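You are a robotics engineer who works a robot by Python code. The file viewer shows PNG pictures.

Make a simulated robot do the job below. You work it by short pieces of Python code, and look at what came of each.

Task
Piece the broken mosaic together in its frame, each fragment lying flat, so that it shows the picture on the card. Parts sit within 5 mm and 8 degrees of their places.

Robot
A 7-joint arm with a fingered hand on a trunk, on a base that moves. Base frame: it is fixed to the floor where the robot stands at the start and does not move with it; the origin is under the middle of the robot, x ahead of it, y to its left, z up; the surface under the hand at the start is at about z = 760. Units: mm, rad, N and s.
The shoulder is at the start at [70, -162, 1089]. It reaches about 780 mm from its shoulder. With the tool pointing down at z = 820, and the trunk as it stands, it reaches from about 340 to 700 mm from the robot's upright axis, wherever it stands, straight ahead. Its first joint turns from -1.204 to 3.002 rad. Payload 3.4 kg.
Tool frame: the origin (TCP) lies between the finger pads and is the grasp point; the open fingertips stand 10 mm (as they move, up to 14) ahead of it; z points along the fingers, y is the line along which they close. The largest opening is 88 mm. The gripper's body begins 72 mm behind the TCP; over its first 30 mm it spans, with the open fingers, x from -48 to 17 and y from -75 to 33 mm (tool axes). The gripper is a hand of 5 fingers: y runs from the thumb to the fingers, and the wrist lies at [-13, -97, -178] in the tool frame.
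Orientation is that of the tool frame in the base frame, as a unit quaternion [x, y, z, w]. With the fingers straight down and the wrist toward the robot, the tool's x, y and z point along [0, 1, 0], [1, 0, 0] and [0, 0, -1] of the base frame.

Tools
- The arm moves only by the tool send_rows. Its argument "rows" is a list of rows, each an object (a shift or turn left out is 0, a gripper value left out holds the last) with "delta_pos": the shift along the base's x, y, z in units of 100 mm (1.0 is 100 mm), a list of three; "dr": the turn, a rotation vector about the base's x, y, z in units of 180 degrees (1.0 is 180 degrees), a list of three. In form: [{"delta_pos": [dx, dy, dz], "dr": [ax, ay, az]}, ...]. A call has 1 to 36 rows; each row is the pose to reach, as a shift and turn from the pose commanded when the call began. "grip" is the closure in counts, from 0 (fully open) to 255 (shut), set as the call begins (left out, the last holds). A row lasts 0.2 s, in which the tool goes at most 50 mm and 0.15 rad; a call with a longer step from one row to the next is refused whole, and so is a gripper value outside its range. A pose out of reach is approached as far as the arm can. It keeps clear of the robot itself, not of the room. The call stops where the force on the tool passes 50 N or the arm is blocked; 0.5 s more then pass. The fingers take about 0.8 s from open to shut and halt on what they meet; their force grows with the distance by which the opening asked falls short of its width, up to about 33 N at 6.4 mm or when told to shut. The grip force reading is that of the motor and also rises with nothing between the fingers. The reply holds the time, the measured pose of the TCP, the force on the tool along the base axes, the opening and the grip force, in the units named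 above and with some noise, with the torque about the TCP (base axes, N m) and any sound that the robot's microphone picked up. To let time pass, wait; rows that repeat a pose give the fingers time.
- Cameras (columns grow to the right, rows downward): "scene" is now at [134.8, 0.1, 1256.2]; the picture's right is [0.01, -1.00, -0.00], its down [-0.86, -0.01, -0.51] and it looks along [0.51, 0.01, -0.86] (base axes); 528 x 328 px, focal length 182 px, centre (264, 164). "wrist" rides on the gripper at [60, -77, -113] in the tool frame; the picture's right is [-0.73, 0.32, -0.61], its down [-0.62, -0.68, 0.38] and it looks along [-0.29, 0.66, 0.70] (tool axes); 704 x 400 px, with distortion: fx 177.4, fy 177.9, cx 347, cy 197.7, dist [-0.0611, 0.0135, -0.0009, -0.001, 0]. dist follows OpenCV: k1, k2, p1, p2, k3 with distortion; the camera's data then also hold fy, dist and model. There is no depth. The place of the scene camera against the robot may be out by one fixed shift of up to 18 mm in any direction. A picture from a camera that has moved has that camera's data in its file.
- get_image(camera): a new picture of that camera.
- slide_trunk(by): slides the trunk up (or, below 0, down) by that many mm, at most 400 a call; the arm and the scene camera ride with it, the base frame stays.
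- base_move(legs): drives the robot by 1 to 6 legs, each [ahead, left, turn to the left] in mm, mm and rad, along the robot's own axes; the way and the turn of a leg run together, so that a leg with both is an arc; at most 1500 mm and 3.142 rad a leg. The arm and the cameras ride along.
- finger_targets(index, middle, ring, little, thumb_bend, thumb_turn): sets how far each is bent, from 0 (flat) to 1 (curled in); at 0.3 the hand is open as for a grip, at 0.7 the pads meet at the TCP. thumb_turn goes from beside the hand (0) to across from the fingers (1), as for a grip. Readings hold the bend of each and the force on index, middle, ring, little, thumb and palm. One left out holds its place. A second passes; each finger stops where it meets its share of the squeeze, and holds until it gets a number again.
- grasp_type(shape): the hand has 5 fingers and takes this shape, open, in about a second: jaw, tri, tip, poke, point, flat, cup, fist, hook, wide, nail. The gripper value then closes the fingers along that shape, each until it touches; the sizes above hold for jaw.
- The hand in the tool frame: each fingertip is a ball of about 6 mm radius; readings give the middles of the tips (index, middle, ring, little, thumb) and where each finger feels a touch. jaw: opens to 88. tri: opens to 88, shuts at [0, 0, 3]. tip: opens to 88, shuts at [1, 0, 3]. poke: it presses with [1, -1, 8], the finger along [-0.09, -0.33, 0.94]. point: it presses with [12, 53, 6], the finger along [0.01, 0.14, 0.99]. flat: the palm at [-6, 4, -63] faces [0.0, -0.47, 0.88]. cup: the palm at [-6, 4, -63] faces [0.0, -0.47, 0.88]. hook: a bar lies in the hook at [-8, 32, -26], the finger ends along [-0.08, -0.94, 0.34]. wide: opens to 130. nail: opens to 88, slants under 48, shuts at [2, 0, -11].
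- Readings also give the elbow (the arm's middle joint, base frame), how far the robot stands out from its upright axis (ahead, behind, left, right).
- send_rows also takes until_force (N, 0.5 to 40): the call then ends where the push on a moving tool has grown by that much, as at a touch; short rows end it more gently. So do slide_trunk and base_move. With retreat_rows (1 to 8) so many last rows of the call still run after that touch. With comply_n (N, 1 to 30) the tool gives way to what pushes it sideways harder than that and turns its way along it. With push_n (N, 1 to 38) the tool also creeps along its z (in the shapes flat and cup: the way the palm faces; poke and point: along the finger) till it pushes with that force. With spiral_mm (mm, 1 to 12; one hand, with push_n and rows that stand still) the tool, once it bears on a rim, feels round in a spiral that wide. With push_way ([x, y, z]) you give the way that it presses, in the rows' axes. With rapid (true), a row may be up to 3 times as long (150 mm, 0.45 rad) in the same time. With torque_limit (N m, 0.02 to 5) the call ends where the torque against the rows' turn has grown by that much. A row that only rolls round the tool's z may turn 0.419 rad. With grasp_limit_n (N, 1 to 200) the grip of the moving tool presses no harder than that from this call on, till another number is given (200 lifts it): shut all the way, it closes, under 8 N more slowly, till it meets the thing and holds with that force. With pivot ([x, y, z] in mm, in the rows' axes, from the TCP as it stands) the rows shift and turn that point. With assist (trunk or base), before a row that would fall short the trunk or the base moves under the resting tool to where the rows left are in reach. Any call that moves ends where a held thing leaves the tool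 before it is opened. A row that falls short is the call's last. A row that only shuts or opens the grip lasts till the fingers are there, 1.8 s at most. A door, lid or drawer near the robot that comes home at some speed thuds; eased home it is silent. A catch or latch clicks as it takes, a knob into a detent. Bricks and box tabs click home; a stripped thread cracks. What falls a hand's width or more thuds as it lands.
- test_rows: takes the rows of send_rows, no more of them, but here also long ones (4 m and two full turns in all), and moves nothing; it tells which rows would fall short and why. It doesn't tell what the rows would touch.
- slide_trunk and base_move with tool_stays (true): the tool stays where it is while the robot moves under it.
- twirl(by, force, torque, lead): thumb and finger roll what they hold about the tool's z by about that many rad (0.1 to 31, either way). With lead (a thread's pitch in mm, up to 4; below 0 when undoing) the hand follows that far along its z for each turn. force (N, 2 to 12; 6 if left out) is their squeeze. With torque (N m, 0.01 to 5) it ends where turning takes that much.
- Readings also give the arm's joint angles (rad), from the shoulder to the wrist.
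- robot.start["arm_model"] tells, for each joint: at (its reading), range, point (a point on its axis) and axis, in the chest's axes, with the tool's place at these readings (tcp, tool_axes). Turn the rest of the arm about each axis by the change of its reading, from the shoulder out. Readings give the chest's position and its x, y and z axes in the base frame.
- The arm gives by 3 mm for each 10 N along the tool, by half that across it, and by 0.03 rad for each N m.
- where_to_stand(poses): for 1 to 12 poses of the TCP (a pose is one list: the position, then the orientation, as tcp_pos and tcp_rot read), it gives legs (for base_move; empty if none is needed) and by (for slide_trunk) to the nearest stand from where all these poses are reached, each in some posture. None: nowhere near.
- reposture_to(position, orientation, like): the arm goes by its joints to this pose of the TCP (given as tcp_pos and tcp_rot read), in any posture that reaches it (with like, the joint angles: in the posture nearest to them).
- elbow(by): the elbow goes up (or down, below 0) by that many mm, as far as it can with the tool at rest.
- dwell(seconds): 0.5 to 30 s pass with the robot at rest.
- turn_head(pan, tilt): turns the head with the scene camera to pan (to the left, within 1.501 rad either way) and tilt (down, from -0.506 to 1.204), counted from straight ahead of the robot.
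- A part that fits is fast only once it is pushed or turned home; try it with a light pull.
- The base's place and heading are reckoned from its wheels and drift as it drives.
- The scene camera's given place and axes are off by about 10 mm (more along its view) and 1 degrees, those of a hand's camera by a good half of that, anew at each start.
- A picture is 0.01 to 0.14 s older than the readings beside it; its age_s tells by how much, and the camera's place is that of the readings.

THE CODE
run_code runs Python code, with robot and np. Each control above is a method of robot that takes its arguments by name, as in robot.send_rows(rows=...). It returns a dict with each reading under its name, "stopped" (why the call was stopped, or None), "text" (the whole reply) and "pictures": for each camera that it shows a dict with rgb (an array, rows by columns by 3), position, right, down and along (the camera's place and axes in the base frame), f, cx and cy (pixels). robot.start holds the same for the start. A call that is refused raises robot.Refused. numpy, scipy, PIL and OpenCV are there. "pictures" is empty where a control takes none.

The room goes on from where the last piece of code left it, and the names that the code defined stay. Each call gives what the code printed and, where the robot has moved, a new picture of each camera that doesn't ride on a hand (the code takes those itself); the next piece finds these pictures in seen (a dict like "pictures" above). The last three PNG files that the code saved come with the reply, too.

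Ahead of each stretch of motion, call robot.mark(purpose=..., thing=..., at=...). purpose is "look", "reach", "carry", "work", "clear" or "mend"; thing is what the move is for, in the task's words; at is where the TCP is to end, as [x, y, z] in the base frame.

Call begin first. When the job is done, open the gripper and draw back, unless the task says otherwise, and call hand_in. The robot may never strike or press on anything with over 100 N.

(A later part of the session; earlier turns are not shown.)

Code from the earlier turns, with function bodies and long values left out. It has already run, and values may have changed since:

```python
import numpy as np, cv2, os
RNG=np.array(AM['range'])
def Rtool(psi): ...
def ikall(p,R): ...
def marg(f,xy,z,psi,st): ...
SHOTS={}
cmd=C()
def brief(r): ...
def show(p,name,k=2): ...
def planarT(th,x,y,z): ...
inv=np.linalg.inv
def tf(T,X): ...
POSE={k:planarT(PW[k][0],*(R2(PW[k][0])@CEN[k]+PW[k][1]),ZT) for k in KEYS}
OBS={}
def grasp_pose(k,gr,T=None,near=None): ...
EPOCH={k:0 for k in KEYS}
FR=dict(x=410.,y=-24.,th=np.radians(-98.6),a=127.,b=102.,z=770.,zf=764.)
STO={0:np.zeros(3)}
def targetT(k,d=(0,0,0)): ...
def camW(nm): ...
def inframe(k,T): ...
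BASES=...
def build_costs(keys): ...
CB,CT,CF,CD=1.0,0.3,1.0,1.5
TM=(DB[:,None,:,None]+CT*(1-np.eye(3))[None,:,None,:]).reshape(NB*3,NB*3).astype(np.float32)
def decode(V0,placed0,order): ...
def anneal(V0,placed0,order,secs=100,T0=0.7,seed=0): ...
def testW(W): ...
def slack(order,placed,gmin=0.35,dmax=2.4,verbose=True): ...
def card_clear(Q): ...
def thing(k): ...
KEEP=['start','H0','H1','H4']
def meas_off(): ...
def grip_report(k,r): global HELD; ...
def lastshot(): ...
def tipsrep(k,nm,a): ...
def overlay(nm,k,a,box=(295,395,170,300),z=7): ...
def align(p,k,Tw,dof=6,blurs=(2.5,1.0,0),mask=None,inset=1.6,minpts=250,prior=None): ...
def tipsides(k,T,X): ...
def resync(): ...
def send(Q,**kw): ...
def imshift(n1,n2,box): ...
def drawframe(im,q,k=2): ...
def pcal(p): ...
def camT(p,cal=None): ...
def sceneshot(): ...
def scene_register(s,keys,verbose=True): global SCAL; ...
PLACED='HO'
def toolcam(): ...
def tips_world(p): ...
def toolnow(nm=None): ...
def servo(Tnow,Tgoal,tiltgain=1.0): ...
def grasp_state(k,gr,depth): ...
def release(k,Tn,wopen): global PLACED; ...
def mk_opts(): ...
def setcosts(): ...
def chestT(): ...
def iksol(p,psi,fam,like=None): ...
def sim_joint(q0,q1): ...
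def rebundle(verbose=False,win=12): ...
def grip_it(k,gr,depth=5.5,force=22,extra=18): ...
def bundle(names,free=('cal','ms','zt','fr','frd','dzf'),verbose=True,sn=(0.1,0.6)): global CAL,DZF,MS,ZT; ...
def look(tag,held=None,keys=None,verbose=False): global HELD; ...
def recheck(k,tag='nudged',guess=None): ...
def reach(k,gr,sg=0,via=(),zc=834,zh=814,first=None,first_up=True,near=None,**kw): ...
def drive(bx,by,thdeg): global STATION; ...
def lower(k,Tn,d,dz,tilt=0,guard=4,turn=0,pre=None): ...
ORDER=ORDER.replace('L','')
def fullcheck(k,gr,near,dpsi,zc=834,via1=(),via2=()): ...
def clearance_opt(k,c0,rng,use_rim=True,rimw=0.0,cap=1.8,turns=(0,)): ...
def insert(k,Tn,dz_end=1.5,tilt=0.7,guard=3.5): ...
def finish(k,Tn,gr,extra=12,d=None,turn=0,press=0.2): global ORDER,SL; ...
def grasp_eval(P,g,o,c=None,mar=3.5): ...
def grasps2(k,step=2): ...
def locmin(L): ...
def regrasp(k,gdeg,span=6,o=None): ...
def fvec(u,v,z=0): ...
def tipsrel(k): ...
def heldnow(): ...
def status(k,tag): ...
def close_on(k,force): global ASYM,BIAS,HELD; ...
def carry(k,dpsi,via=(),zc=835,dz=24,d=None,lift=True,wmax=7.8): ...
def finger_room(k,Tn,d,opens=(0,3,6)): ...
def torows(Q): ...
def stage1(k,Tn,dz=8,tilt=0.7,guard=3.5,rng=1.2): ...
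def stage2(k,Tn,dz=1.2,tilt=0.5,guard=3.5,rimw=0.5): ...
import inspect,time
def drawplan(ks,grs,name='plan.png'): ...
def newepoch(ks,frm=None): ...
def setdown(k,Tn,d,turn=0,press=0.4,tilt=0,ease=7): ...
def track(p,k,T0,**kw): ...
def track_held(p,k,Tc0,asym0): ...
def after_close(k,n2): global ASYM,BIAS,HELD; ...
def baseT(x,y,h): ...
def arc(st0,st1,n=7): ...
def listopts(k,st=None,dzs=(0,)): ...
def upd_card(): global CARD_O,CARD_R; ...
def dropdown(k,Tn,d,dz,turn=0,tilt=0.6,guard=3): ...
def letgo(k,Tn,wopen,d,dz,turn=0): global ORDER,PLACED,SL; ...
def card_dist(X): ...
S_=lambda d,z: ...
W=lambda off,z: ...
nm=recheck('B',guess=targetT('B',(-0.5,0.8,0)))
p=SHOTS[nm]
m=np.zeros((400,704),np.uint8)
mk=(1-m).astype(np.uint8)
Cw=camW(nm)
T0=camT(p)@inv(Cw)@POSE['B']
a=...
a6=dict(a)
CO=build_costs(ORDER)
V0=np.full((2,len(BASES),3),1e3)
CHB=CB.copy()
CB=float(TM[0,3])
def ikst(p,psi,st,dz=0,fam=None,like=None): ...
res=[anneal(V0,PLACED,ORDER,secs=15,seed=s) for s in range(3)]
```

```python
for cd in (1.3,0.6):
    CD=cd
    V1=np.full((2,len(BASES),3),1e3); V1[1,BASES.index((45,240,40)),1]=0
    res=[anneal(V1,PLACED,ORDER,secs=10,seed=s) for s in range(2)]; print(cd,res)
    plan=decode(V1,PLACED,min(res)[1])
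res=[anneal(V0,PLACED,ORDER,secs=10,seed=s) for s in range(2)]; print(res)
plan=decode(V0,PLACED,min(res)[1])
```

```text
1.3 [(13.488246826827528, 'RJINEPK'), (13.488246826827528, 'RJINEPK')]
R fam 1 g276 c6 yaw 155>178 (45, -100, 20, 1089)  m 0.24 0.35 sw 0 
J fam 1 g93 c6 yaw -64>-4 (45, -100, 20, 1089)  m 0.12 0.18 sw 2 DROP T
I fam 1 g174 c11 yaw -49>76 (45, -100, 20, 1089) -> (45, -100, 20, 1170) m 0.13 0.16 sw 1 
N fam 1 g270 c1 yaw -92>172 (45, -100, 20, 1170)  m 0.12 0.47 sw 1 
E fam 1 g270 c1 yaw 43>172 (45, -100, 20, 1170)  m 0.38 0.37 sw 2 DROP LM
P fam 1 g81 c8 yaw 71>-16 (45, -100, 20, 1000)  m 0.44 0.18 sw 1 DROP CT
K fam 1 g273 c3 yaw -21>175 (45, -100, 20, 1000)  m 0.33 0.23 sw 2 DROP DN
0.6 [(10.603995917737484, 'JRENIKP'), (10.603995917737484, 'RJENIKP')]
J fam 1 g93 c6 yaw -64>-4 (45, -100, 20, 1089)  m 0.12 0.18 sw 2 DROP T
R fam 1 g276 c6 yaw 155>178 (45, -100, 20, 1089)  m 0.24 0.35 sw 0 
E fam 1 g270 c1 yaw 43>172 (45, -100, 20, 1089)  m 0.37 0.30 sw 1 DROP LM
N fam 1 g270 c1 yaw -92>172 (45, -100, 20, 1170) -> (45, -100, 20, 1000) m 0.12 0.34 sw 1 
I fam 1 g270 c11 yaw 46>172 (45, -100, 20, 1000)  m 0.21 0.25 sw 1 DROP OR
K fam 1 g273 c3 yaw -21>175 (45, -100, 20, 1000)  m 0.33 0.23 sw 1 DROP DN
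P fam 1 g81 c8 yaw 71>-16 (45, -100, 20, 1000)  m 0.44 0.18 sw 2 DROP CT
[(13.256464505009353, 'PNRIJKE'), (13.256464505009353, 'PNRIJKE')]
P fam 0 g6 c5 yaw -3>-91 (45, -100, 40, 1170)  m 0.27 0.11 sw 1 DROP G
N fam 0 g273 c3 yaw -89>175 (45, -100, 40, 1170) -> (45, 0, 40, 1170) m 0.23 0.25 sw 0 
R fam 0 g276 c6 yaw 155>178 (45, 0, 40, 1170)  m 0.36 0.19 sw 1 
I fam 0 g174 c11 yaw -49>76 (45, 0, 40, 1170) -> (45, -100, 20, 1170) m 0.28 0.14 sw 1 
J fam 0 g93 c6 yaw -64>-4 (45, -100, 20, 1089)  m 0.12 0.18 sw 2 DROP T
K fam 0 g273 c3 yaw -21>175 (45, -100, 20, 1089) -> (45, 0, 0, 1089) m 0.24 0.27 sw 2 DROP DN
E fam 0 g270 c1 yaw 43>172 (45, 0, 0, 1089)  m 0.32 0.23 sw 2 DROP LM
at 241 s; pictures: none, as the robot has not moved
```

```python
def listopts(k,st,dzs=(0,)):
    for a in CO[k]['L']:
        if a['an']>13: continue
        xy,a1=grasp_pose(k,a,near=0); xy2,a2=grasp_pose(k,a,targetT(k),0)
        print(k,'g%3d an%4.1f w%3.0f'%(np.degrees(a['g'])+.5,a['an'],a['w']),''.join(sorted(a['bl'])).ljust(4),'yaw %4d>%4d'%(a1,a2),' | '.join(' '.join('%5.2f/%5.2f'%(ikst((*xy,777),a1,st,dz,f)[1],ikst((*xy2,800),a2,st,dz,f)[1]) for dz in dzs) for f in (0,1)))
st3=(52,-100,np.radians(20))
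for k in ORDER: listopts(k,st3,(-90,0,80))
print({k:POSE[k][:2,3].round() for k in ORDER})
```

```text
R g  0 an 5.5 w 55 MN   yaw -120> -97  0.16/ 0.24  0.08/ 0.20  0.03/ 0.16 | -1.00/ 0.24  0.08/ 0.20  0.03/ 0.16
R g  3 an 3.4 w 55 EMN  yaw -117> -94  0.16/ 0.25  0.07/ 0.20  0.03/ 0.16 | -1.00/ 0.25  0.07/ 0.20  0.03/ 0.16
R g 93 an 6.8 w 50 I    yaw  -27>  -4 -1.00/-1.00 -1.00/-1.00 -1.00/ 0.08 | -1.00/-1.00 -1.00/-1.00  0.12/ 0.08
R g 96 an 6.0 w 50 I    yaw  -24>  -1 -1.00/-1.00 -1.00/-1.00 -1.00/ 0.07 | -1.00/-1.00 -1.00/-1.00  0.16/ 0.07
R g180 an 5.5 w 55 MN   yaw   59>  82  0.26/-1.00  0.37/-1.00  0.55/ 0.08 |  0.26/-1.00  0.37/-1.00  0.47/ 0.08
R g183 an 3.4 w 55 MN   yaw   62>  85  0.28/-1.00  0.39/-1.00  0.57/ 0.09 |  0.28/-1.00  0.39/-1.00  0.40/ 0.09
R g273 an 6.8 w 50 I    yaw  152> 175  0.28/ 0.28  0.34/ 0.36  0.25/ 0.44 |  0.22/ 0.28  0.34/ 0.36  0.25/ 0.44
R g276 an 6.0 w 50 I    yaw  155> 178  0.27/ 0.29  0.32/ 0.37  0.24/ 0.43 |  0.23/ 0.29  0.32/ 0.37  0.24/ 0.43
R g354 an11.5 w 56 MN   yaw -126>-103  0.16/ 0.23  0.10/ 0.21  0.03/ 0.16 | -1.00/ 0.23  0.08/ 0.21  0.03/ 0.16
R g357 an 8.5 w 55 MN   yaw -123>-100  0.15/ 0.24  0.09/ 0.20  0.03/ 0.16 | -1.00/ 0.24  0.08/ 0.20  0.03/ 0.16
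J g 33 an 2.5 w 55 BFH  yaw -124> -64 -1.00/ 0.08 -1.00/ 0.09 -1.00/ 0.09 | -1.00/ 0.08 -1.00/ 0.07 -1.00/ 0.02
J g 36 an 5.5 w 55 BFH  yaw -121> -61 -1.00/ 0.09 -1.00/ 0.10 -1.00/ 0.09 | -1.00/ 0.09 -1.00/ 0.07 -1.00/ 0.04
J g 90 an 0.4 w 58 FT   yaw  -67>  -7  0.12/ 0.21  0.21/ 0.17  0.33/ 0.13 |  0.12/ 0.21  0.21/ 0.17  0.33/ 0.13
J g 93 an 3.4 w 58 T    yaw  -64>  -4  0.13/ 0.23  0.25/ 0.16  0.35/ 0.13 |  0.13/ 0.23  0.25/ 0.16  0.35/ 0.13
J g267 an 3.0 w 58 T    yaw  109> 169 -1.00/ 0.13 -1.00/ 0.21 -1.00/ 0.25 | -1.00/ 0.10 -1.00/ 0.21 -1.00/ 0.25
J g270 an 0.4 w 58 T    yaw  112> 172 -1.00/ 0.11 -1.00/ 0.20 -1.00/ 0.22 | -1.00/ 0.09 -1.00/ 0.18 -1.00/ 0.22
I g 87 an12.8 w 54 OR   yaw -136> -10 -1.00/-1.00 -1.00/-1.00 -1.00/ 0.00 | -1.00/-1.00 -1.00/-1.00 -1.00/ 0.00
I g 90 an11.3 w 54 OR   yaw -133>  -7 -1.00/-1.00 -1.00/-1.00 -1.00/ 0.01 | -1.00/-1.00 -1.00/-1.00 -1.00/ 0.01
I g174 an11.1 w 55 EK   yaw  -49>  76  0.18/-1.00  0.28/ 0.00  0.38/ 0.19 |  0.18/-1.00  0.28/ 0.00  0.38/ 0.19
I g177 an12.9 w 55 EK   yaw  -46>  79  0.20/-1.00  0.28/ 0.02  0.41/ 0.20 |  0.20/-1.00  0.28/ 0.02  0.41/ 0.20
I g267 an12.8 w 54 OR   yaw   43> 169  0.35/ 0.34  0.47/ 0.41  0.42/ 0.45 |  0.65/ 0.34  0.77/ 0.41  0.42/ 0.45
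I g270 an11.3 w 54 OR   yaw   46> 172  0.42/ 0.31  0.56/ 0.38  0.29/ 0.42 |  0.65/ 0.31  0.73/ 0.38  0.29/ 0.42
I g354 an11.1 w 55 EK   yaw  130>-103 -1.00/ 0.15 -1.00/ 0.15 -1.00/ 0.14 | -1.00/ 0.15 -1.00/ 0.15 -1.00/ 0.14
I g357 an12.9 w 55 EK   yaw  133>-100 -1.00/ 0.15 -1.00/ 0.15 -1.00/ 0.14 | -1.00/ 0.15 -1.00/ 0.15 -1.00/ 0.14
N g 90 an 0.6 w 44 K    yaw   87>  -7  0.03/-1.00  0.01/ 0.08 -1.00/ 0.02 |  0.02/-1.00  0.00/ 0.01 -1.00/ 0.02
N g 93 an 3.0 w 44 K    yaw   90>  -4 -1.00/-1.00 -1.00/ 0.06 -1.00/ 0.03 | -1.00/-1.00 -1.00/-1.00 -1.00/ 0.03
N g270 an 0.6 w 44 K    yaw  -92> 172 -1.00/ 0.43  0.08/ 0.48  0.18/ 0.49 | -1.00/ 0.43  0.08/ 0.48  0.18/ 0.49
N g273 an 3.0 w 44 K    yaw  -89> 175 -1.00/ 0.43  0.07/ 0.45  0.21/ 0.47 | -1.00/ 0.41  0.07/ 0.45  0.21/ 0.47
E g 87 an 3.6 w 53 LM   yaw -139> -10 -1.00/-1.00 -1.00/-1.00 -1.00/ 0.04 | -1.00/-1.00 -1.00/-1.00 -1.00/ 0.04
E g 90 an 0.9 w 53 LM   yaw -136>  -7 -1.00/-1.00 -1.00/-1.00 -1.00/ 0.03 | -1.00/-1.00 -1.00/-1.00 -1.00/ 0.03
E g171 an 9.0 w 49 I    yaw  -55>  73 -1.00/-1.00 -1.00/-1.00 -1.00/ 0.10 | -1.00/-1.00 -1.00/-1.00 -1.00/ 0.10
E g174 an 9.9 w 49 I    yaw  -52>  76 -1.00/-1.00 -1.00/-1.00 -1.00/ 0.11 | -1.00/-1.00 -1.00/-1.00 -1.00/ 0.11
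E g267 an 3.6 w 53 LM   yaw   40> 169  0.35/ 0.30  0.34/ 0.38  0.32/ 0.43 |  0.35/ 0.30  0.34/ 0.38  0.35/ 0.43
E g270 an 0.9 w 53 LM   yaw   43> 172  0.36/ 0.27  0.35/ 0.35  0.33/ 0.40 |  0.36/ 0.27  0.35/ 0.35  0.37/ 0.40
E g351 an 9.0 w 49 I    yaw  124>-106  0.46/ 0.15  0.43/ 0.15  0.35/ 0.14 |  0.46/ 0.15  0.43/ 0.15  0.35/ 0.14
E g354 an 9.9 w 49 I    yaw  127>-103  0.44/ 0.15  0.41/ 0.15  0.32/ 0.13 |  0.44/ 0.15  0.41/ 0.15  0.32/ 0.13
P g  6 an 4.6 w 42 GK   yaw   -3> -91  0.29/ 0.10  0.30/ 0.12  0.14/ 0.10 |  0.29/-1.00  0.39/ 0.08  0.57/ 0.10
P g  9 an 5.4 w 42 GK   yaw    0> -88  0.30/ 0.11  0.30/ 0.13  0.18/ 0.10 |  0.30/ 0.01  0.40/ 0.08  0.58/ 0.10
P g 78 an 8.8 w 43 CT   yaw   68> -19  0.67/ 0.23  0.79/ 0.17  0.83/ 0.08 |  0.54/ 0.18  0.58/ 0.01  0.69/-1.00
P g 81 an 8.2 w 43 CT   yaw   71> -16  0.64/ 0.25  0.73/ 0.17  0.78/ 0.09 |  0.50/ 0.19  0.57/ 0.03  0.64/-1.00
P g186 an 4.6 w 42 GK   yaw  176>  88  0.01/ 0.18 -1.00/ 0.26  0.02/ 0.41 | -1.00/ 0.18 -1.00/ 0.26  0.02/ 0.42
P g189 an 5.4 w 42 GK   yaw  179>  91  0.02/ 0.19 -1.00/ 0.28  0.02/ 0.41 | -1.00/ 0.19 -1.00/ 0.28  0.02/ 0.44
P g258 an 8.8 w 43 CT   yaw -111> 160  0.09/ 0.42  0.02/ 0.47  0.05/ 0.49 |  0.09/ 0.39  0.02/ 0.47  0.03/ 0.49
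P g261 an 8.2 w 43 CT   yaw -108> 163  0.08/ 0.41  0.01/ 0.45  0.07/ 0.47 |  0.08/ 0.35  0.01/ 0.45  0.05/ 0.47
K g  3 an 2.1 w 46 IP   yaw   68> -94 -1.00/ 0.15 -1.00/ 0.15 -1.00/ 0.13 | -1.00/ 0.07 -1.00/ 0.15 -1.00/ 0.13
K g  6 an 2.4 w 46 IP   yaw   71> -91 -1.00/ 0.16 -1.00/ 0.15 -1.00/ 0.13 | -1.00/ 0.06 -1.00/ 0.15 -1.00/ 0.13
K g 93 an 3.3 w 60 DN   yaw  158>  -4 -1.00/ 0.01 -1.00/ 0.11 -1.00/-1.00 | -1.00/ 0.01 -1.00/ 0.01 -1.00/-1.00
K g 96 an 5.4 w 60 DN   yaw  161>  -1 -1.00/-1.00 -1.00/ 0.09 -1.00/-1.00 | -1.00/-1.00 -1.00/ 0.03 -1.00/-1.00
K g183 an 2.1 w 46 IP   yaw -111>  85 -1.00/ 0.04 -1.00/ 0.14 -1.00/ 0.31 | -1.00/ 0.04 -1.00/ 0.14 -1.00/ 0.31
K g186 an 2.4 w 46 IP   yaw -108>  88 -1.00/ 0.06 -1.00/ 0.15 -1.00/ 0.32 | -1.00/ 0.06 -1.00/ 0.15 -1.00/ 0.32
K g273 an 3.3 w 60 DN   yaw  -21> 175  0.53/ 0.32  0.71/ 0.38  0.68/ 0.40 |  0.53/ 0.32  0.71/ 0.38  0.68/ 0.41
K g276 an 5.4 w 60 DN   yaw  -18> 178  0.54/ 0.32  0.72/ 0.36  0.67/ 0.38 |  0.54/ 0.29  0.72/ 0.36  0.67/ 0.38
K g357 an 8.1 w 47 IP   yaw   62>-100 -1.00/ 0.14 -1.00/ 0.15 -1.00/ 0.14 | -1.00/ 0.09 -1.00/ 0.15 -1.00/ 0.14
{'R': array([ 435., -339.]), 'J': array([ 752., -286.]), 'I': array([ 764., -171.]), 'N': array([ 669., -370.]), 'E': array([440., 217.]), 'P': array([ 544., -360.]), 'K': array([ 758., -411.])}
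at 241 s; pictures: none, as the robot has not moved
```

```python
def sols(p,psi,st,dz=0):
    C=baseT(*st)@CHB; C[2,3]+=dz; Ti=inv(C); q,m=ikall(tf(Ti,np.array(p,float)),Ti[:3,:3]@Rtool(np.radians(psi))); s=q[:,2]<0; return q[s],m[s]
for p_ in ((360,-70,800),(435,-339,790)):
  print(p_)
  for psi in range(-280,100,20):
    o=[]
    for f in(0,1):
        q,m=ikst(p_,psi,st3,40,f); o.append('none' if q is None else '%s m%.2f'%(' '.join('%5.2f'%v for v in q),m))
    print(psi,psi%360,' | '.join(o))
```

```text
(360, -70, 800)
-280 80  1.43  0.98 -2.20  2.48 -2.79  0.74 -2.20 m0.03 |  1.65  0.85 -2.48  2.48  0.15 -0.69  1.25 m0.03
-260 100  1.64  0.90 -2.38  2.38 -2.47  0.43 -2.65 m0.14 |  1.64  0.90 -2.38  2.38  0.67 -0.43  0.49 m0.14
-240 120  1.60  0.89 -2.27  2.26 -1.68  0.45  2.63 m0.25 |  1.60  0.89 -2.27  2.26  1.46 -0.45 -0.51 m0.25
-220 140  1.56  0.82 -2.17  2.15 -1.29  0.65  2.03 m0.36 |  1.56  0.82 -2.17  2.15  1.85 -0.65 -1.11 m0.36
-200 160  1.52  0.73 -2.10  2.06 -1.16  0.88  1.70 m0.46 |  1.52  0.73 -2.10  2.06  1.99 -0.88 -1.45 m0.46
-180 180  1.56  0.60 -2.14  1.98 -1.08  1.03  1.42 m0.38 |  1.56  0.60 -2.14  1.98  2.06 -1.03 -1.72 m0.38
-160 200  1.65  0.43 -2.25  1.94 -1.02  1.10  1.15 m0.32 |  1.65  0.43 -2.25  1.94  2.13 -1.10 -1.99 m0.32
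-140 220  1.69  0.30 -2.30  1.94 -1.05  1.18  0.95 m0.23 |  1.69  0.30 -2.30  1.94  2.09 -1.18 -2.20 m0.23
-120 240  1.73  0.17 -2.35  1.96 -1.12  1.22  0.77 m0.19 |  1.73  0.17 -2.35  1.96  2.02 -1.22 -2.37 m0.19
-100 260  1.77  0.05 -2.40  2.03 -1.23  1.23  0.62 m0.17 |  1.77  0.05 -2.40  2.03  1.92 -1.23 -2.52 m0.17
-80 280  1.78 -0.02 -2.40  2.11 -1.40  1.28  0.52 m0.14 |  1.78 -0.02 -2.40  2.11  1.74 -1.28 -2.62 m0.14
-60 300  1.82 -0.12 -2.46  2.22 -1.59  1.26  0.44 m0.11 |  1.82 -0.12 -2.46  2.22  1.55 -1.26 -2.70 m0.11
-40 320  1.82 -0.15 -2.49  2.34 -1.84  1.33  0.36 m0.08 |  1.82 -0.15 -2.49  2.34  1.31 -1.33 -2.78 m0.08
-20 340 none | none
0 0 none | none
20 20 none | none
40 40 none | none
60 60 none | none
80 80  1.43  0.98 -2.20  2.48 -2.79  0.74 -2.20 m0.03 |  1.65  0.85 -2.48  2.48  0.15 -0.69  1.25 m0.03
(435, -339, 790)
-280 80  0.51  1.77 -1.33  1.97 -0.69  0.48  1.51 m0.54 |  1.07  1.76 -1.79  1.97  2.24 -0.57 -1.46 m0.54
-260 100  0.35  1.70 -1.10  1.87 -0.77  0.76  1.34 m0.65 |  0.78  1.68 -1.47  1.87  2.29 -0.80 -1.74 m0.57
-240 120 -0.63  1.81 -0.21  1.79 -0.64  0.87  1.00 m0.52 | -0.52  1.71 -0.22  1.79  2.36 -0.94 -2.03 m0.47
-220 140 -0.90  1.96 -0.02  1.75 -0.62  0.96  0.75 m0.26 | -0.90  1.96 -0.02  1.75  2.52 -0.96 -2.39 m0.26
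-200 160 -1.00  2.14 -0.00  1.75 -0.62  0.98  0.51 m0.15 | -1.00  2.14 -0.00  1.75  2.52 -0.98 -2.63 m0.15
-180 180 -1.05  2.28 -0.01  1.80 -0.71  0.97  0.35 m0.10 | -1.05  2.28 -0.01  1.80  2.43 -0.97 -2.80 m0.10
-160 200 -1.07  2.43 -0.05  1.87 -0.83  0.90  0.21 m0.08 | -1.07  2.43 -0.05  1.87  2.31 -0.90 -2.93 m0.07
-140 220 -1.08  2.47 -0.01  1.97 -1.12  0.89  0.22 m0.07 | -1.08  2.47 -0.01  1.97  2.02 -0.89 -2.92 m0.07
-120 240 -1.09  2.56 -0.04  2.09 -1.41  0.84  0.24 m0.01 | -1.09  2.56 -0.04  2.09  1.74 -0.84 -2.90 m0.01
-100 260 -1.10  2.52 -0.00  2.22 -1.79  0.95  0.30 m0.05 | -1.10  2.52 -0.00  2.22  1.35 -0.95 -2.84 m0.05
-80 280 -1.11  2.50 -0.03  2.33 -2.15  1.04  0.30 m0.04 | -1.11  2.50 -0.03  2.33  0.99 -1.04 -2.84 m0.04
-60 300 -1.12  2.33 -0.02  2.42 -2.48  1.25  0.10 m0.03 | -1.13  2.45 -0.09  2.42  0.64 -1.16 -2.93 m0.02
-40 320 -1.06  2.11 -0.09  2.47 -2.82  1.33 -0.26 m0.04 | -1.07  2.17 -0.11  2.47  0.32 -1.31  2.95 m0.04
-20 340 none | -0.93  2.09 -0.32  2.47 -0.02 -1.19  2.71 m0.04
0 0 -1.02  2.30 -0.51  2.42  2.69  1.11 -0.24 m0.09 | -0.68  1.99 -0.58  2.42 -0.30 -0.95  2.46 m0.09
20 20 -0.29  1.92 -0.89  2.33  2.64  0.61 -0.92 m0.19 | -0.29  1.92 -0.89  2.33 -0.51 -0.61  2.22 m0.19
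40 40  0.11  1.87 -1.17  2.21  2.45  0.23 -1.08 m0.30 |  0.11  1.87 -1.17  2.21 -0.70 -0.23  2.06 m0.30
60 60  0.39  1.82 -1.32  2.09 -0.52  0.15  1.60 m0.43 |  0.61  1.82 -1.50  2.09  2.30 -0.19 -1.25 m0.43
80 80  0.51  1.77 -1.33  1.97 -0.69  0.48  1.51 m0.54 |  1.07  1.76 -1.79  1.97  2.24 -0.57 -1.46 m0.54
at 241 s; pictures: none, as the robot has not moved
```

```python
GS={'R':275,'N':270,'J':91,'I':174,'E':270,'P':7,'K':273}; PS=[]
for k,g in GS.items():
    a=regrasp(k,g,span=2); xy,a1=grasp_pose(k,a,near=0); xy2,a2=grasp_pose(k,a,targetT(k),0)
    PS+=[(k+'1',(*xy,777),a1),(k+'1u',(*xy,834),a1),(k+'2',(*xy2,795),a2),(k+'2u',(*xy2,834),a2)]
def mm(x): return np.array([ikst(p,a,(x[0],x[1],np.radians(x[2])),x[3])[1] for _,p,a in PS])
t0=time.time(); best=[]
for bx in (30,50):
  for by in (-160,-130,-100,-70):
    for h in (0,10,20,30):
      for dz in (40,80,120,160):
        m=mm((bx,by,h,dz)); best.append((round(float(m.min()),3),round(float(np.sort(m)[:6].mean()),3),bx,by,h,dz,PS[m.argmin()][0]))
best.sort(reverse=True); print(time.time()-t0); print(*best[:14],sep='\n')
```

```text
R g275 an5.1 o0 ve17 w50 slope -0.17 I
N g271 an1.0 o0 ve20 w46 slope -0.03 K
J g91 an1.7 o1 ve3 w59 slope -0.05 FT
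I g175 an10.6 o0 ve19 w58 slope 0.36 EK
E g271 an0.4 o0 ve11 w53 slope 0.01 LM
P g8 an3.5 o0 ve10 w42 slope -0.11 GK
K g274 an2.2 o0 ve15 w58 slope -0.07 DN
11.411311864852905
(0.096, 0.122, 50, -100, 20, 80, 'P2')
(0.094, 0.124, 50, -130, 30, 120, 'P2')
(0.093, 0.107, 30, -100, 30, 80, 'I2u')
(0.091, 0.117, 50, -70, 20, 80, 'I2u')
(0.086, 0.109, 50, -100, 30, 120, 'J2')
(0.08, 0.1, 30, -70, 30, 80, 'I2u')
(0.079, 0.111, 30, -130, 30, 80, 'P2')
(0.069, 0.103, 50, -160, 30, 80, 'N1u')
(0.06, 0.099, 50, -130, 30, 80, 'I2u')
(0.057, 0.088, 50, -130, 20, 40, 'N1u')
(0.055, 0.12, 50, -70, 30, 120, 'J2u')
(0.033, 0.092, 50, -100, 30, 80, 'I2u')
(0.033, 0.084, 30, -130, 30, 40, 'I2u')
(0.029, 0.085, 30, -160, 30, 40, 'N1u')
at 241 s; pictures: none, as the robot has not moved
```

```python
gr=regrasp('R',275); xy,a=grasp_pose('R',gr,near=155)
robot.mark(purpose='reach',thing=thing('R'),at=[float(xy[0]),float(xy[1]),777.])
r=robot.slide_trunk(by=80); cmd.last=r; resync(); brief(r)
x0,y0,h0=r['robot x, y, heading']; A_=arc((x0,y0,h0),(52,-100,np.radians(20))); rl=inv(baseT(x0,y0,h0))
Qs=[np.r_[tf(baseT(*s)@rl,cmd.p),cmd.psi+np.degrees(s[2]-h0),0,0] for s in A_]; print(np.round(A_,2),np.round(Qs)[:,:4],'card',card_clear(Qs)); assert card_clear(Qs)>40 and not r['stopped']
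r=drive(52,-100,20)
nm,o=look('Rdriven'); KEEP.append(nm); upd_card(); print(FR); show(SHOTS[nm],'a.png')
```

```text
R g275 an5.1 o0 ve17 w50 slope -0.17 I
t242.7 stop: None tcp [528.2  34.7 869.2] yaw 176.60 tilt [0.17 0.32] | cmd [528.2  34.7 869.2] 176.6 | F [0.0, 0.3, 0.2] w 56.6 gf 0.0 q [-0.78  2.17 -0.55  1.53 -0.3   1.11 -0.  ]
[[  47.5   237.2     0.73]
 [  57.25  181.51    0.67]
 [  63.42  125.3     0.61]
 [  65.98   68.82    0.54]
 [  64.93   12.28    0.48]
 [  60.26  -44.06    0.41]
 [  52.   -100.      0.35]] [[ 528.   35.  869.  177.]
 [ 524.  -51.  869.  173.]
 [ 514. -137.  869.  169.]
 [ 499. -222.  869.  166.]
 [ 479. -305.  869.  162.]
 [ 453. -387.  869.  158.]
 [ 422. -468.  869.  155.]] card 127.4836469496694
t245.3 stop: None tcp [ 410.2 -463.5  867.4] yaw 153.91 tilt [0.23 0.28] | cmd [ 410.2 -463.5  867.4] 153.91 | F [-0.1, -0.2, 0.1] w 56.6 gf 0.0 q [-0.78  2.17 -0.55  1.53 -0.29  1.12 -0.  ]
[41.6, -88.0, 0.337] [357.0, 261.0, 261.0, 604.0]
    Rdriven_86 seen P  edges 0 corr [-0.05  0.02  0.04] sd [0.57 0.59 0.56] 
{'x': np.float64(410.29195939655114), 'y': np.float64(-19.1094914503204), 'th': np.float64(-1.718152566773663), 'a': np.float64(125.78858280121298), 'b': np.float64(100.91347165992968), 'z': np.float64(776.5596635027795), 'zf': 770.0}
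at 245 s; pictures: scene, a.png
```

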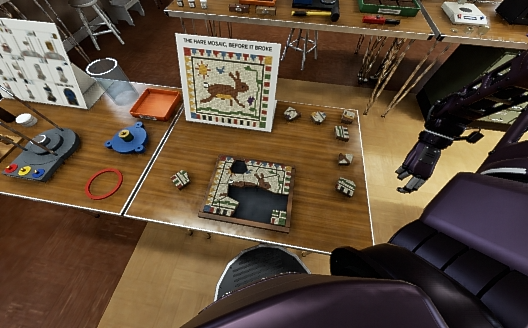

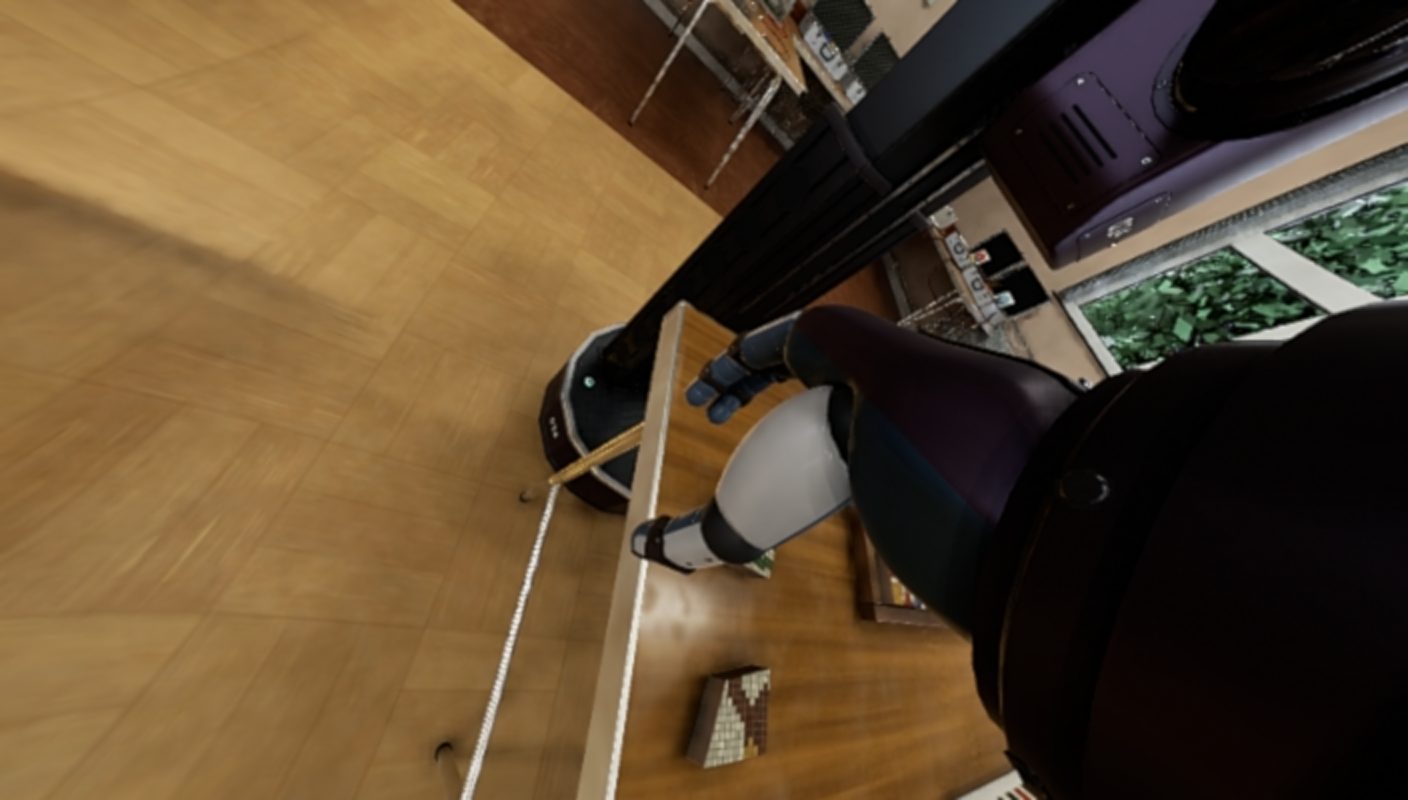

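```python
print(STO,{k:POSE[k][:2,3].round() for k in ORDER})
ST=tuple(cmd.last['robot x, y, heading'])
def legs(k,g,a1,a2,zc=834,zp=790):
    a=regrasp_q(k,g); xy,b1=grasp_pose(k,a,near=a1); xy2,b2=grasp_pose(k,a,targetT(k),a2)
    return [(*xy,zc,b1),(*xy,776,b1),(*xy,zc,b1),(*xy2,zc,b2),(*xy2,zp,b2),(*xy2,zc,b2)]
import io,contextlib
def regrasp_q(k,g,**kw):
    with contextlib.redirect_stdout(io.StringIO()): return regrasp(k,g,span=2,**kw)
LR=legs('R',275,155,178); print(testW(LR))
for nm_,L in (('N+',legs('N',270,268,172)),('K+',legs('K',273,339,175)),('J+',legs('J',91,293,353)),('I+-',legs('I',174,311,76)),('I++',legs('I',174,311,436)),('I270',legs('I',270,46,172)),('E-',legs('E',270,43,172)),('E+',legs('E',270,403,172)),('P+',legs('P',7,357,269)),('P78',legs('P',79,69,-18))):
    print(nm_,testW([LR[1],LR[4]]+L[:2]+L[3:5]))
```

```text
{0: array([0.86, 3.12, 4.16]), 1: array([0.81, 2.2 , 6.63]), 2: array([-1.6 , -2.18,  9.01]), 3: array([0., 0., 0.])} {'R': array([ 427., -337.]), 'J': array([ 745., -289.]), 'I': array([ 759., -174.]), 'N': array([ 661., -372.]), 'E': array([441., 219.]), 'P': array([ 536., -359.]), 'K': array([ 749., -414.])}
(False, '[(427, -338, 776, 154), (329, -62, 834, 177)] (row 2: joint 1 at its end (1 is at the shoulder); short by 21.0 mm and 0.0 rad; another p')
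N+ (False, '[(427, -338, 776, 154), (329, -62, 790, 177)] (row 1: joint 1 at its end (1 is at the shoulder); short by 28.0 mm and 0.0 rad; another p')
K+ (False, '[(427, -338, 776, 154), (329, -62, 790, 177)] (row 1: joint 1 at its end (1 is at the shoulder); short by 28.0 mm and 0.0 rad; another p')
J+ (False, '[(427, -338, 776, 154), (329, -62, 790, 177)] (row 1: joint 1 at its end (1 is at the shoulder); short by 28.0 mm and 0.0 rad; another p')
I+- (False, '[(427, -338, 776, 154), (329, -62, 790, 177)] (row 1: joint 1 at its end (1 is at the shoulder); short by 28.0 mm and 0.0 rad; another p')
I++ (False, '[(427, -338, 776, 154), (329, -62, 790, 177)] (row 1: joint 1 at its end (1 is at the shoulder); short by 28.0 mm and 0.0 rad; another p')
I270 (False, '[(427, -338, 776, 154), (329, -62, 790, 177)] (row 1: joint 1 at its end (1 is at the shoulder); short by 28.0 mm and 0.0 rad; another p')
E- (False, '[(427, -338, 776, 154), (329, -62, 790, 177)] (row 1: joint 1 at its end (1 is at the shoulder); short by 28.0 mm and 0.0 rad; another p')
E+ (False, '[(427, -338, 776, 154), (329, -62, 790, 177)] (row 1: joint 1 at its end (1 is at the shoulder); short by 28.0 mm and 0.0 rad; another p')
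P+ (False, '[(427, -338, 776, 154), (329, -62, 790, 177)] (row 1: joint 1 at its end (1 is at the shoulder); short by 28.0 mm and 0.0 rad; another p')
P78 (False, '[(427, -338, 776, 154), (329, -62, 790, 177)] (row 1: joint 1 at its end (1 is at the shoulder); short by 28.0 mm and 0.0 rad; another p')
at 245 s; pictures: scene
```

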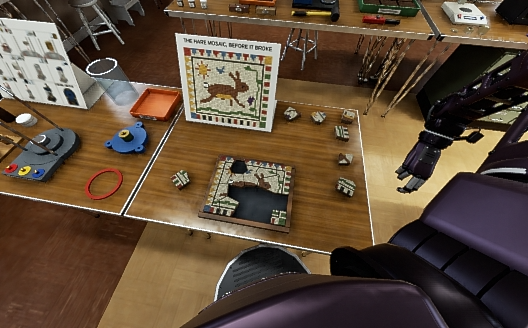

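```python
DZ3=chestT()[2,3]-CHB[2,3]; print(DZ3)
def showsols(p,psi,fam,step=4):
    q,m=sols(p,psi,ST,DZ3); s=(q[:,5]>0) if fam==0 else (q[:,5]<0); q,m=q[s],m[s]; i=np.argsort(q[:,0])
    for j in i[::max(1,len(i)//step)]: print('   ',q[j].round(2),'m%.2f'%m[j])
print('R hover'); showsols((427,-338,834),154,1,9)
print('R low'); showsols((427,-338,776),154,1,9)
for k,g in GS.items():
    L=legs(k,g,0,0)
    for nm_,w in(('pick',L[1]),('place',L[4])):
        print(k,nm_,np.round(w),*['%s m%.2f |'%(q.round(2),m) if q is not None else 'none |' for f in (0,1) for q,m in [ikst(w[:3],w[3],ST,DZ3,f)]])
```

```text
79.90000000000009
R hover
    [-1.    2.29 -0.19  1.72  2.85 -0.91 -2.85] m0.01
    [-0.99  2.24 -0.15  1.72  2.77 -0.92 -2.78] m0.09
    [-0.98  2.19 -0.11  1.72  2.69 -0.95 -2.72] m0.17
    [-0.97  2.14 -0.06  1.72  2.62 -0.97 -2.66] m0.18
    [-0.97  2.09 -0.02  1.72  2.54 -1.   -2.6 ] m0.19
    [ 1.42  1.44 -1.97  1.72  2.04 -1.39 -2.24] m0.02
    [ 1.71  1.41 -2.31  1.72  2.08 -1.34 -2.27] m0.07
    [ 1.9   1.38 -2.54  1.72  2.13 -1.29 -2.3 ] m0.02
R low
    [ 0.62  1.34 -1.2   1.59  1.9  -1.4  -2.27] m0.02
    [ 0.82  1.35 -1.44  1.59  1.95 -1.35 -2.29] m0.07
    [ 1.03  1.35 -1.7   1.59  2.   -1.3  -2.32] m0.11
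    [ 1.22  1.34 -1.94  1.59  2.05 -1.25 -2.34] m0.16
    [ 1.39  1.31 -2.16  1.59  2.11 -1.2  -2.37] m0.21
    [ 1.52  1.29 -2.34  1.59  2.16 -1.16 -2.4 ] m0.23
    [ 1.63  1.25 -2.49  1.59  2.22 -1.12 -2.43] m0.08
R pick [ 427. -338.  776.  154.] [ 1.52  1.29 -2.34  1.59 -0.98  1.16  0.74] m0.23 | [ 1.52  1.29 -2.34  1.59  2.16 -1.16 -2.4 ] m0.23 |
R place [329. -62. 790. 177.] [ 1.41  0.59 -2.14  1.95 -1.22  0.95  1.49] m0.43 | [ 1.41  0.59 -2.14  1.95  1.92 -0.94 -1.65] m0.43 |
N pick [ 661. -370.  776.  -92.] [ 1.44  0.74 -2.37  0.93 -1.67  1.2  -0.82] m0.20 | [ 1.44  0.74 -2.37  0.93  1.48 -1.2   2.32] m0.20 |
N place [335.  -5. 790. 173.] [ 1.38  0.44 -2.07  1.81 -1.15  0.94  1.55] m0.48 | [ 1.38  0.44 -2.07  1.81  1.99 -0.94 -1.59] m0.48 |
J pick [ 747. -290.  776.  -67.] none | none |
J place [487.  24. 790.  -7.] [ 1.6   0.15 -2.4   1.86 -2.33  1.28 -0.59] m0.14 | [ 1.6   0.15 -2.4   1.86  0.81 -1.28  2.55] m0.14 |
I pick [ 758. -174.  776.  -49.] [ 1.19  0.23 -1.69  0.24 -2.18  1.03 -1.6 ] m0.21 | [ 1.19  0.23 -1.69  0.24  0.97 -1.03  1.54] m0.21 |
I place [382. -64. 790.  77.] [ 0.87  1.04 -1.64  2.28 -2.61  0.73 -2.62] m0.24 | [ 1.36  0.93 -2.25  2.28  0.23 -0.6   1.03] m0.24 |
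E pick [440. 218. 776.  44.] [ 1.35 -0.06 -2.09  1.41 -2.51  0.92 -1.55] m0.34 | [ 1.23 -0.01 -1.92  1.41  0.57 -1.    1.45] m0.39 |
E place [ 364. -114.  790.  173.] [ 1.45  0.76 -2.18  1.93 -1.16  0.98  1.33] m0.38 | [ 1.45  0.76 -2.18  1.93  1.98 -0.98 -1.81] m0.38 |
P pick [ 536. -359.  776.   -2.] [-0.48  1.19 -0.    1.91 -2.67  0.8  -2.11] m0.19 | [ 0.77  1.51 -1.58  1.91  0.26 -0.64  1.64] m0.61 |
P place [392.  31. 790. -90.] [ 1.63 -0.21 -2.44  1.51 -1.17  1.31  0.26] m0.10 | [ 1.63 -0.21 -2.44  1.51  1.97 -1.31 -2.88] m0.10 |
K pick [ 749. -414.  776.  -22.] [ 1.21  0.89 -1.95  0.62 -1.66  0.45 -2.36] m0.58 | [ 1.02  0.9  -1.4   0.62  1.15 -0.58  0.71] m0.58 |
K place [387. -13. 790. 176.] [ 1.48  0.41 -2.18  1.64 -0.93  0.99  1.26] m0.38 | [ 1.48  0.41 -2.18  1.64  2.21 -0.99 -1.89] m0.38 |
at 245 s; pictures: none, as the robot has not moved
```

```python
def emu(q0,W,s0,dz,gain=0.02,verbose=False):
    q=np.array(q0,float); P_=np.array([s0]+[tuple(w) for w in W],float); worst=(9,None); tr=0
    C=baseT(*ST)@CHB; C[2,3]+=dz; Ti=inv(C)
    for a,b in zip(P_[:-1],P_[1:]):
        n=int(max(np.linalg.norm((b-a)[:3])/15,abs(b[3]-a[3])/4))+1
        for t in np.linspace(0,1,n+1)[1:]:
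            w=a+(b-a)*t; qs,m=ikall(tf(Ti,w[:3]),Ti[:3,:3]@Rtool(np.radians(w[3])))
            if not len(m): return None,('unreach',w.round())
            mm_=np.minimum(qs-RNG[:,0],RNG[:,1]-qs); c=((qs-q)**2).sum(1)+gain*(np.clip(0.45-mm_,0,1)**2).sum(1)*20; i=c.argmin()
            if np.abs(qs[i]-q).max()>0.75: return None,('jump',w.round(),q.round(2))
            tr+=np.abs(qs[i]-q).max(); q=qs[i]
            if m[i]<worst[0]: worst=(round(float(m[i]),2),w.round())
    return q,(worst,round(tr,1))
def runplan(q0,s0,plan,dz):
    q=q0
    for k,g,a1,a2 in plan:
        L=legs(k,g,a1,a2,zc=830); q2,info=emu(q,L,s0,dz); print(k,g,a1,a2,None if q2 is None else q2.round(2),info)
        if q2 is None: q2=ikst(L[-1][:3],L[-1][3],ST,dz,0 if q0[5]>0 else 1)[0]
        q=q2; s0=L[-1]
F0=[('R',275,154,177),('N',270,268,173),('P',7,358,270),('J',91,293,353),('I',174,311,437),('E',270,404,173),('K',273,338,176)]
F1=[('R',275,154,177),('E',270,44,173),('N',270,-92,173),('J',91,-67,-7),('I',270,46,173),('P',7,-2,-90),('K',273,-22,176),('I',174,-49,77)]
for dz in (80,45):
  for f,pl_ in((0,F0),(1,F1)):
    q,m=sols((427,-338,820),154,ST,dz); s=((q[:,5]>0) if f==0 else (q[:,5]<0))&(q[:,0]>0.3); q0=q[s][m[s].argmax()]; print('dz',dz,'fam',f,q0.round(2),m[s].max().round(2))
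    runplan(q0,(427,-338,820,154),pl_,dz)
```

```text
dz 80 fam 0 [ 1.76  1.37 -2.44  1.7  -1.02  1.27  0.83] 0.13
R 275 154 177 [ 1.61  0.55 -2.26  2.05 -1.07  0.87  1.47] ((0.08, array([ 427., -338.,  830.,  154.])), np.float64(2.5))
N 270 268 173 None ('jump', array([ 554., -270.,  830.,  238.]), array([ 1.75,  0.7 , -2.52,  1.51, -1.3 ,  1.41,  0.  ]))
P 7 358 270 None ('unreach', array([ 451., -208.,  830.,  279.]))
J 91 293 353 None ('unreach', array([ 747., -290.,  776.,  293.]))
I 174 311 437 [ 1.38  1.01 -2.12  2.38 -2.69  0.68 -2.3 ] ((0.02, array([382., -64., 790., 437.])), np.float64(4.7))
E 270 404 173 [ 1.67  0.73 -2.35  2.02 -1.02  0.91  1.3 ] ((0.0, array([427., 161., 830., 364.])), np.float64(4.8))
K 273 338 176 [ 1.66  0.38 -2.3   1.72 -0.76  0.93  1.21] ((0.01, array([ 590., -238.,  830.,  267.])), np.float64(7.8))
dz 80 fam 1 [ 1.76  1.37 -2.44  1.7   2.12 -1.27 -2.31] 0.13
R 275 154 177 [ 1.61  0.55 -2.26  2.05  2.07 -0.87 -1.67] ((0.08, array([ 427., -338.,  830.,  154.])), np.float64(2.5))
E 270 44 173 [ 1.56  0.8  -2.18  2.02  2.02 -1.02 -1.77] ((0.29, array([401.,  47., 830., 110.])), np.float64(6.7))
N 270 -92 173 [ 1.53  0.44 -2.12  1.9   2.09 -0.91 -1.57] ((0.0, array([ 617., -331.,  830.,  -53.])), np.float64(10.4))
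J 91 -67 -7 None ('unreach', array([ 747., -290.,  776.,  -67.]))
I 270 46 173 None ('unreach', array([ 760., -175.,  776.,   44.]))
P 7 -2 -90 None ('jump', array([ 536., -359.,  816.,   -2.]), array([ 1.73,  1.64, -2.35,  2.03,  0.5 , -0.73,  1.36]))
K 273 -22 176 None ('jump', array([456., -49., 830., -78.]), array([ 1.74,  0.07, -2.41,  1.77,  1.73, -1.37, -3.  ]))
I 174 -49 77 [ 1.62  0.89 -2.42  2.38  0.24 -0.61  1.17] ((0.06, array([382., -64., 830.,  77.])), np.float64(7.4))
dz 45 fam 0 [ 1.94  1.43 -2.49  1.76 -1.05  1.38  0.9 ] 0.03
R 275 154 177 None ('jump', array([ 427., -338.,  830.,  154.]), array([ 1.94,  1.43, -2.49,  1.76, -1.05,  1.38,  0.9 ]))
N 270 268 173 None ('jump', array([ 500., -221.,  830.,  224.]), array([ 1.87,  0.67, -2.53,  1.71, -1.09,  1.39,  0.34]))
P 7 358 270 None ('unreach', array([ 447., -201.,  830.,  275.]))
J 91 293 353 [ 1.87  0.12 -2.42  2.02 -2.14  1.21 -0.57] ((0.0, array([ 547., -109.,  830.,  280.])), np.float64(3.6))
I 174 311 437 [ 1.56  1.02 -2.19  2.46 -2.59  0.69 -2.29] ((0.05, array([382., -64., 830., 437.])), np.float64(4.1))
E 270 404 173 [ 1.77  0.76 -2.33  2.08 -0.97  0.96  1.33] ((0.0, array([431., 178., 830., 376.])), np.float64(4.7))
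K 273 338 176 None ('jump', array([ 511., -228.,  830.,  236.]), array([ 1.88,  0.66, -2.54,  1.73, -1.2 ,  1.41,  0.22]))
dz 45 fam 1 [ 1.94  1.43 -2.49  1.76  2.09 -1.38 -2.24] 0.03
R 275 154 177 None ('jump', array([ 427., -338.,  830.,  154.]), array([ 1.94,  1.43, -2.49,  1.76,  2.09, -1.38, -2.24]))
E 270 44 173 [ 1.65  0.83 -2.16  2.08  2.07 -1.07 -1.73] ((0.32, array([440., 218., 830.,  44.])), np.float64(6.7))
N 270 -92 173 None ('jump', array([ 497., -228.,  830.,   54.]), array([ 2.04,  1.51, -2.56,  2.13,  1.3 , -0.48, -0.  ]))
J 91 -67 -7 [ 1.87  0.12 -2.42  2.02  1.   -1.21  2.57] ((0.07, array([ 706., -261.,  830.,  -43.])), np.float64(6.1))
I 270 46 173 [ 1.8   0.56 -2.38  1.94  2.37 -0.88 -1.86] ((0.06, array([570., -36., 830.,   8.])), np.float64(5.3))
P 7 -2 -90 None ('jump', array([ 467., -228.,  830.,   74.]), array([ 2.  ,  1.53, -2.51,  2.12,  1.73, -0.56, -0.66]))
K 273 -22 176 None ('jump', array([447., -37., 830., -80.]), array([ 1.86,  0.02, -2.41,  1.81,  1.87, -1.35, -3.  ]))
I 174 -49 77 [ 1.65  0.98 -2.3   2.46  0.48 -0.66  0.95] ((0.05, array([382., -64., 830.,  77.])), np.float64(6.8))
at 245 s; pictures: none, as the robot has not moved
```

```python
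def bestleg(q0,s0,tail,dz,zc=824,n=70,seed=0,want=0.14):
    rnd=np.random.default_rng(seed); a=np.array(s0,float); b=np.array(tail[0],float); best=None
    for i in range(n):
        if i==0: via=[]; ex=0
        else:
            v=a+(b-a)*rnd.uniform(0.1,0.9); v[:2]+=rnd.normal(0,70,2); v[3]=a[3]+(b[3]-a[3])*rnd.uniform(0,1); v[2]=zc; via=[tuple(v)]
            if card_clear([np.r_[a+(v-a)*t,0,0] for t in(.5,1)]+[np.r_[v+(b-v)*t,0,0] for t in(.3,.6)])<20: continue
            rows=lambda u,w:max(np.linalg.norm((w-u)[:2])/42,abs(w[3]-u[3])/7.8); ex=rows(a,v)+rows(v,b)-rows(a,b)+(np.linalg.norm((v-a)[:2])+np.linalg.norm((b-v)[:2])-np.linalg.norm((b-a)[:2]))/42
        q,info=emu(q0,via+list(tail),s0,dz)
        if q is None: continue
        c=max(0,want-info[0][0])*100+ex*0.5+info[1]*0.3
        if best is None or c<best[0]: best=(c,via,q,info,ex)
        if i==0 and info[0][0]>=want: break
    return best
def runplan(q0,s0,plan):
    q=q0
    for k,g,a1,a2,d1,d2 in plan:
        L=legs(k,g,a1,a2,zc=824)
        for nm_,tail,dz in(('reach',L[:3],d1),('carry',L[3:],d2)):
            b=bestleg(q,s0,tail,dz)
            if b is None: print(k,nm_,'FAIL'); q=ikst(tail[-1][:3],tail[-1][3],ST,dz,0 if q0[5]>0 else 1)[0]
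            else: q=b[2]; print(k,nm_,'%.0f>%.0f'%(s0[3],tail[0][3]),'via',np.round(b[1]).tolist(),'m',b[3][0][0],'at',b[3][0][1].astype(int).tolist(),'travel',b[3][1],'extra %.1f'%b[4],q.round(1))
            s0=tail[-1]
F0=[('R',275,154,177,80,80),('N',270,268,173,80,80),('P',7,358,270,80,80),('J',91,293,353,50,50),('I',174,311,437,70,70),('E',270,404,173,70,70),('K',273,338,176,70,70)]
F1=[('R',275,154,177,80,80),('N',270,-92,173,80,80),('P',7,-2,-90,80,80),('J',91,-67,-7,50,50),('I',174,-49,77,70,70),('E',270,44,173,70,70),('K',273,-22,176,70,70)]
t0=time.time()
for f,pl_ in((0,F0),(1,F1)):
    q,m=sols((427,-338,815),154,ST,80); s=((q[:,5]>0) if f==0 else (q[:,5]<0))&(q[:,0]>0.3); q0=q[s][m[s].argmax()]; print('fam',f,q0.round(2),m[s].max().round(2))
    runplan(q0,(427,-338,815,154),pl_); print(time.time()-t0)
```

```text
fam 0 [ 1.72  1.36 -2.41  1.68 -1.02  1.26  0.82] 0.16
R reach 154>154 via [] m 0.09 at [427, -338, 824, 154] travel 0.9 extra 0.0 [ 1.6  1.4 -2.2  1.7 -1.1  1.3  0.9]
R carry 154>177 via [[346.0, -117.0, 824.0, 155.0]] m 0.14 at [422, -324, 824, 154] travel 1.5 extra 1.3 [ 1.6  0.5 -2.3  2.  -1.1  0.9  1.5]
N reach 177>268 via [[436.0, -111.0, 824.0, 205.0]] m 0.01 at [554, -246, 824, 238] travel 2.6 extra 0.3 [ 1.6  0.8 -2.3  1.1 -1.7  1.3 -0.8]
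N carry 268>173 via [[529.0, -185.0, 824.0, 250.0]] m 0.02 at [612, -301, 824, 261] travel 2.4 extra 3.2 [ 1.7  0.3 -2.4  1.9 -0.8  0.7  1.4]
P reach FAIL
P carry 358>270 via [[484.0, -57.0, 824.0, 293.0]] m 0.0 at [504, -172, 824, 318] travel 3.5 extra 0.4 [ 1.7 -0.2 -2.4  1.6 -1.2  1.4  0.3]
J reach 270>293 via [[425.0, -94.0, 824.0, 290.0]] m 0.02 at [396, 17, 824, 272] travel 2.6 extra 1.3 [ 1.5  0.6 -2.3  0.8 -1.8  1.2 -1.3]
J carry 293>353 via [[578.0, -12.0, 824.0, 348.0]] m 0.14 at [487, 24, 790, 353] travel 1.6 extra 0.7 [ 1.8  0.2 -2.4  2.  -2.2  1.3 -0.6]
I reach 353>311 via [] m 0.15 at [499, 15, 824, 351] travel 1.9 extra 0.0 [ 1.5  0.4 -2.1  0.7 -1.9  1.1 -1.4]
I carry 311>437 via [[559.0, -101.0, 824.0, 419.0]] m 0.12 at [559, -101, 824, 419] travel 3.0 extra 2.2 [ 1.3  1.  -2.   2.4 -2.6  0.7 -2.4]
E reach 437>404 via [] m 0.14 at [385, -49, 824, 435] travel 1.4 extra 0.0 [ 1.3  0.  -1.8  1.6 -2.5  1.2 -1.8]
E carry 404>173 via [[395.0, 177.0, 824.0, 389.0]] m 0.01 at [387, 103, 824, 334] travel 3.4 extra 0.3 [ 1.7  0.7 -2.3  2.  -1.   0.9  1.3]
K reach 173>338 via [[507.0, -197.0, 824.0, 280.0]] m 0.01 at [491, -188, 824, 268] travel 4.0 extra 0.3 [ 1.5  1.  -2.2  0.9 -1.7  0.5 -2.2]
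K carry 338>176 via [[631.0, -329.0, 824.0, 279.0]] m 0.01 at [559, -235, 824, 249] travel 3.6 extra 0.1 [ 1.7  0.4 -2.3  1.7 -0.8  0.9  1.2]
82.27911353111267
fam 1 [ 1.72  1.36 -2.41  1.68  2.12 -1.26 -2.32] 0.16
R reach 154>154 via [] m 0.09 at [427, -338, 824, 154] travel 0.9 extra 0.0 [ 1.6  1.4 -2.2  1.7  2.1 -1.3 -2.3]
R carry 154>177 via [[346.0, -117.0, 824.0, 155.0]] m 0.14 at [422, -324, 824, 154] travel 1.5 extra 1.3 [ 1.6  0.5 -2.3  2.   2.1 -0.9 -1.7]
N reach 177>-92 via [[430.0, -102.0, 824.0, 165.0]] m 0.03 at [633, -337, 824, -60] travel 5.4 extra 1.3 [ 1.6  0.8 -2.3  1.1  1.4 -1.3  2.3]
N carry -92>173 via [[542.0, -252.0, 824.0, 119.0]] m 0.13 at [657, -365, 824, -84] travel 5.9 extra 0.9 [ 1.6  0.3 -2.3  1.9  2.3 -0.8 -1.7]
P reach 173>-2 via [[396.0, -49.0, 824.0, 64.0]] m 0.03 at [364, -26, 824, 122] travel 7.5 extra 0.2 [-0.4  1.7 -0.4  2.   0.4 -0.6  1.7]
P carry FAIL
J reach FAIL
J carry -67>-7 via [[578.0, -12.0, 824.0, -12.0]] m 0.14 at [487, 24, 790, -7] travel 1.6 extra 0.7 [ 1.8  0.2 -2.4  2.   1.  -1.3  2.5]
I reach -7>-49 via [] m 0.15 at [499, 15, 824, -9] travel 1.9 extra 0.0 [ 1.5  0.4 -2.1  0.7  1.3 -1.1  1.8]
I carry -49>77 via [[502.0, -144.0, 824.0, 35.0]] m 0.12 at [382, -64, 824, 77] travel 2.3 extra 0.2 [ 1.6  0.9 -2.4  2.4  0.3 -0.6  1.2]
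E reach 77>44 via [] m 0.14 at [385, -49, 824, 75] travel 1.3 extra 0.0 [ 1.4 -0.  -2.   1.6  0.7 -1.   1.5]
E carry 44>173 via [[462.0, 164.0, 824.0, 84.0]] m 0.35 at [450, 128, 824, 95] travel 3.5 extra 0.3 [ 1.6  0.8 -2.2  2.   2.  -1.  -1.8]
K reach 173>-22 via [] m 0.39 at [372, -120, 824, 169] travel 3.4 extra 0.0 [ 1.   1.  -1.1  0.9  0.9 -0.8  0.7]
K carry -22>176 via [] m 0.3 at [387, -13, 824, 176] travel 3.0 extra 0.0 [ 1.5  0.5 -2.   1.7  2.1 -1.1 -1.8]
162.60194873809814
at 245 s; pictures: none, as the robot has not moved
```

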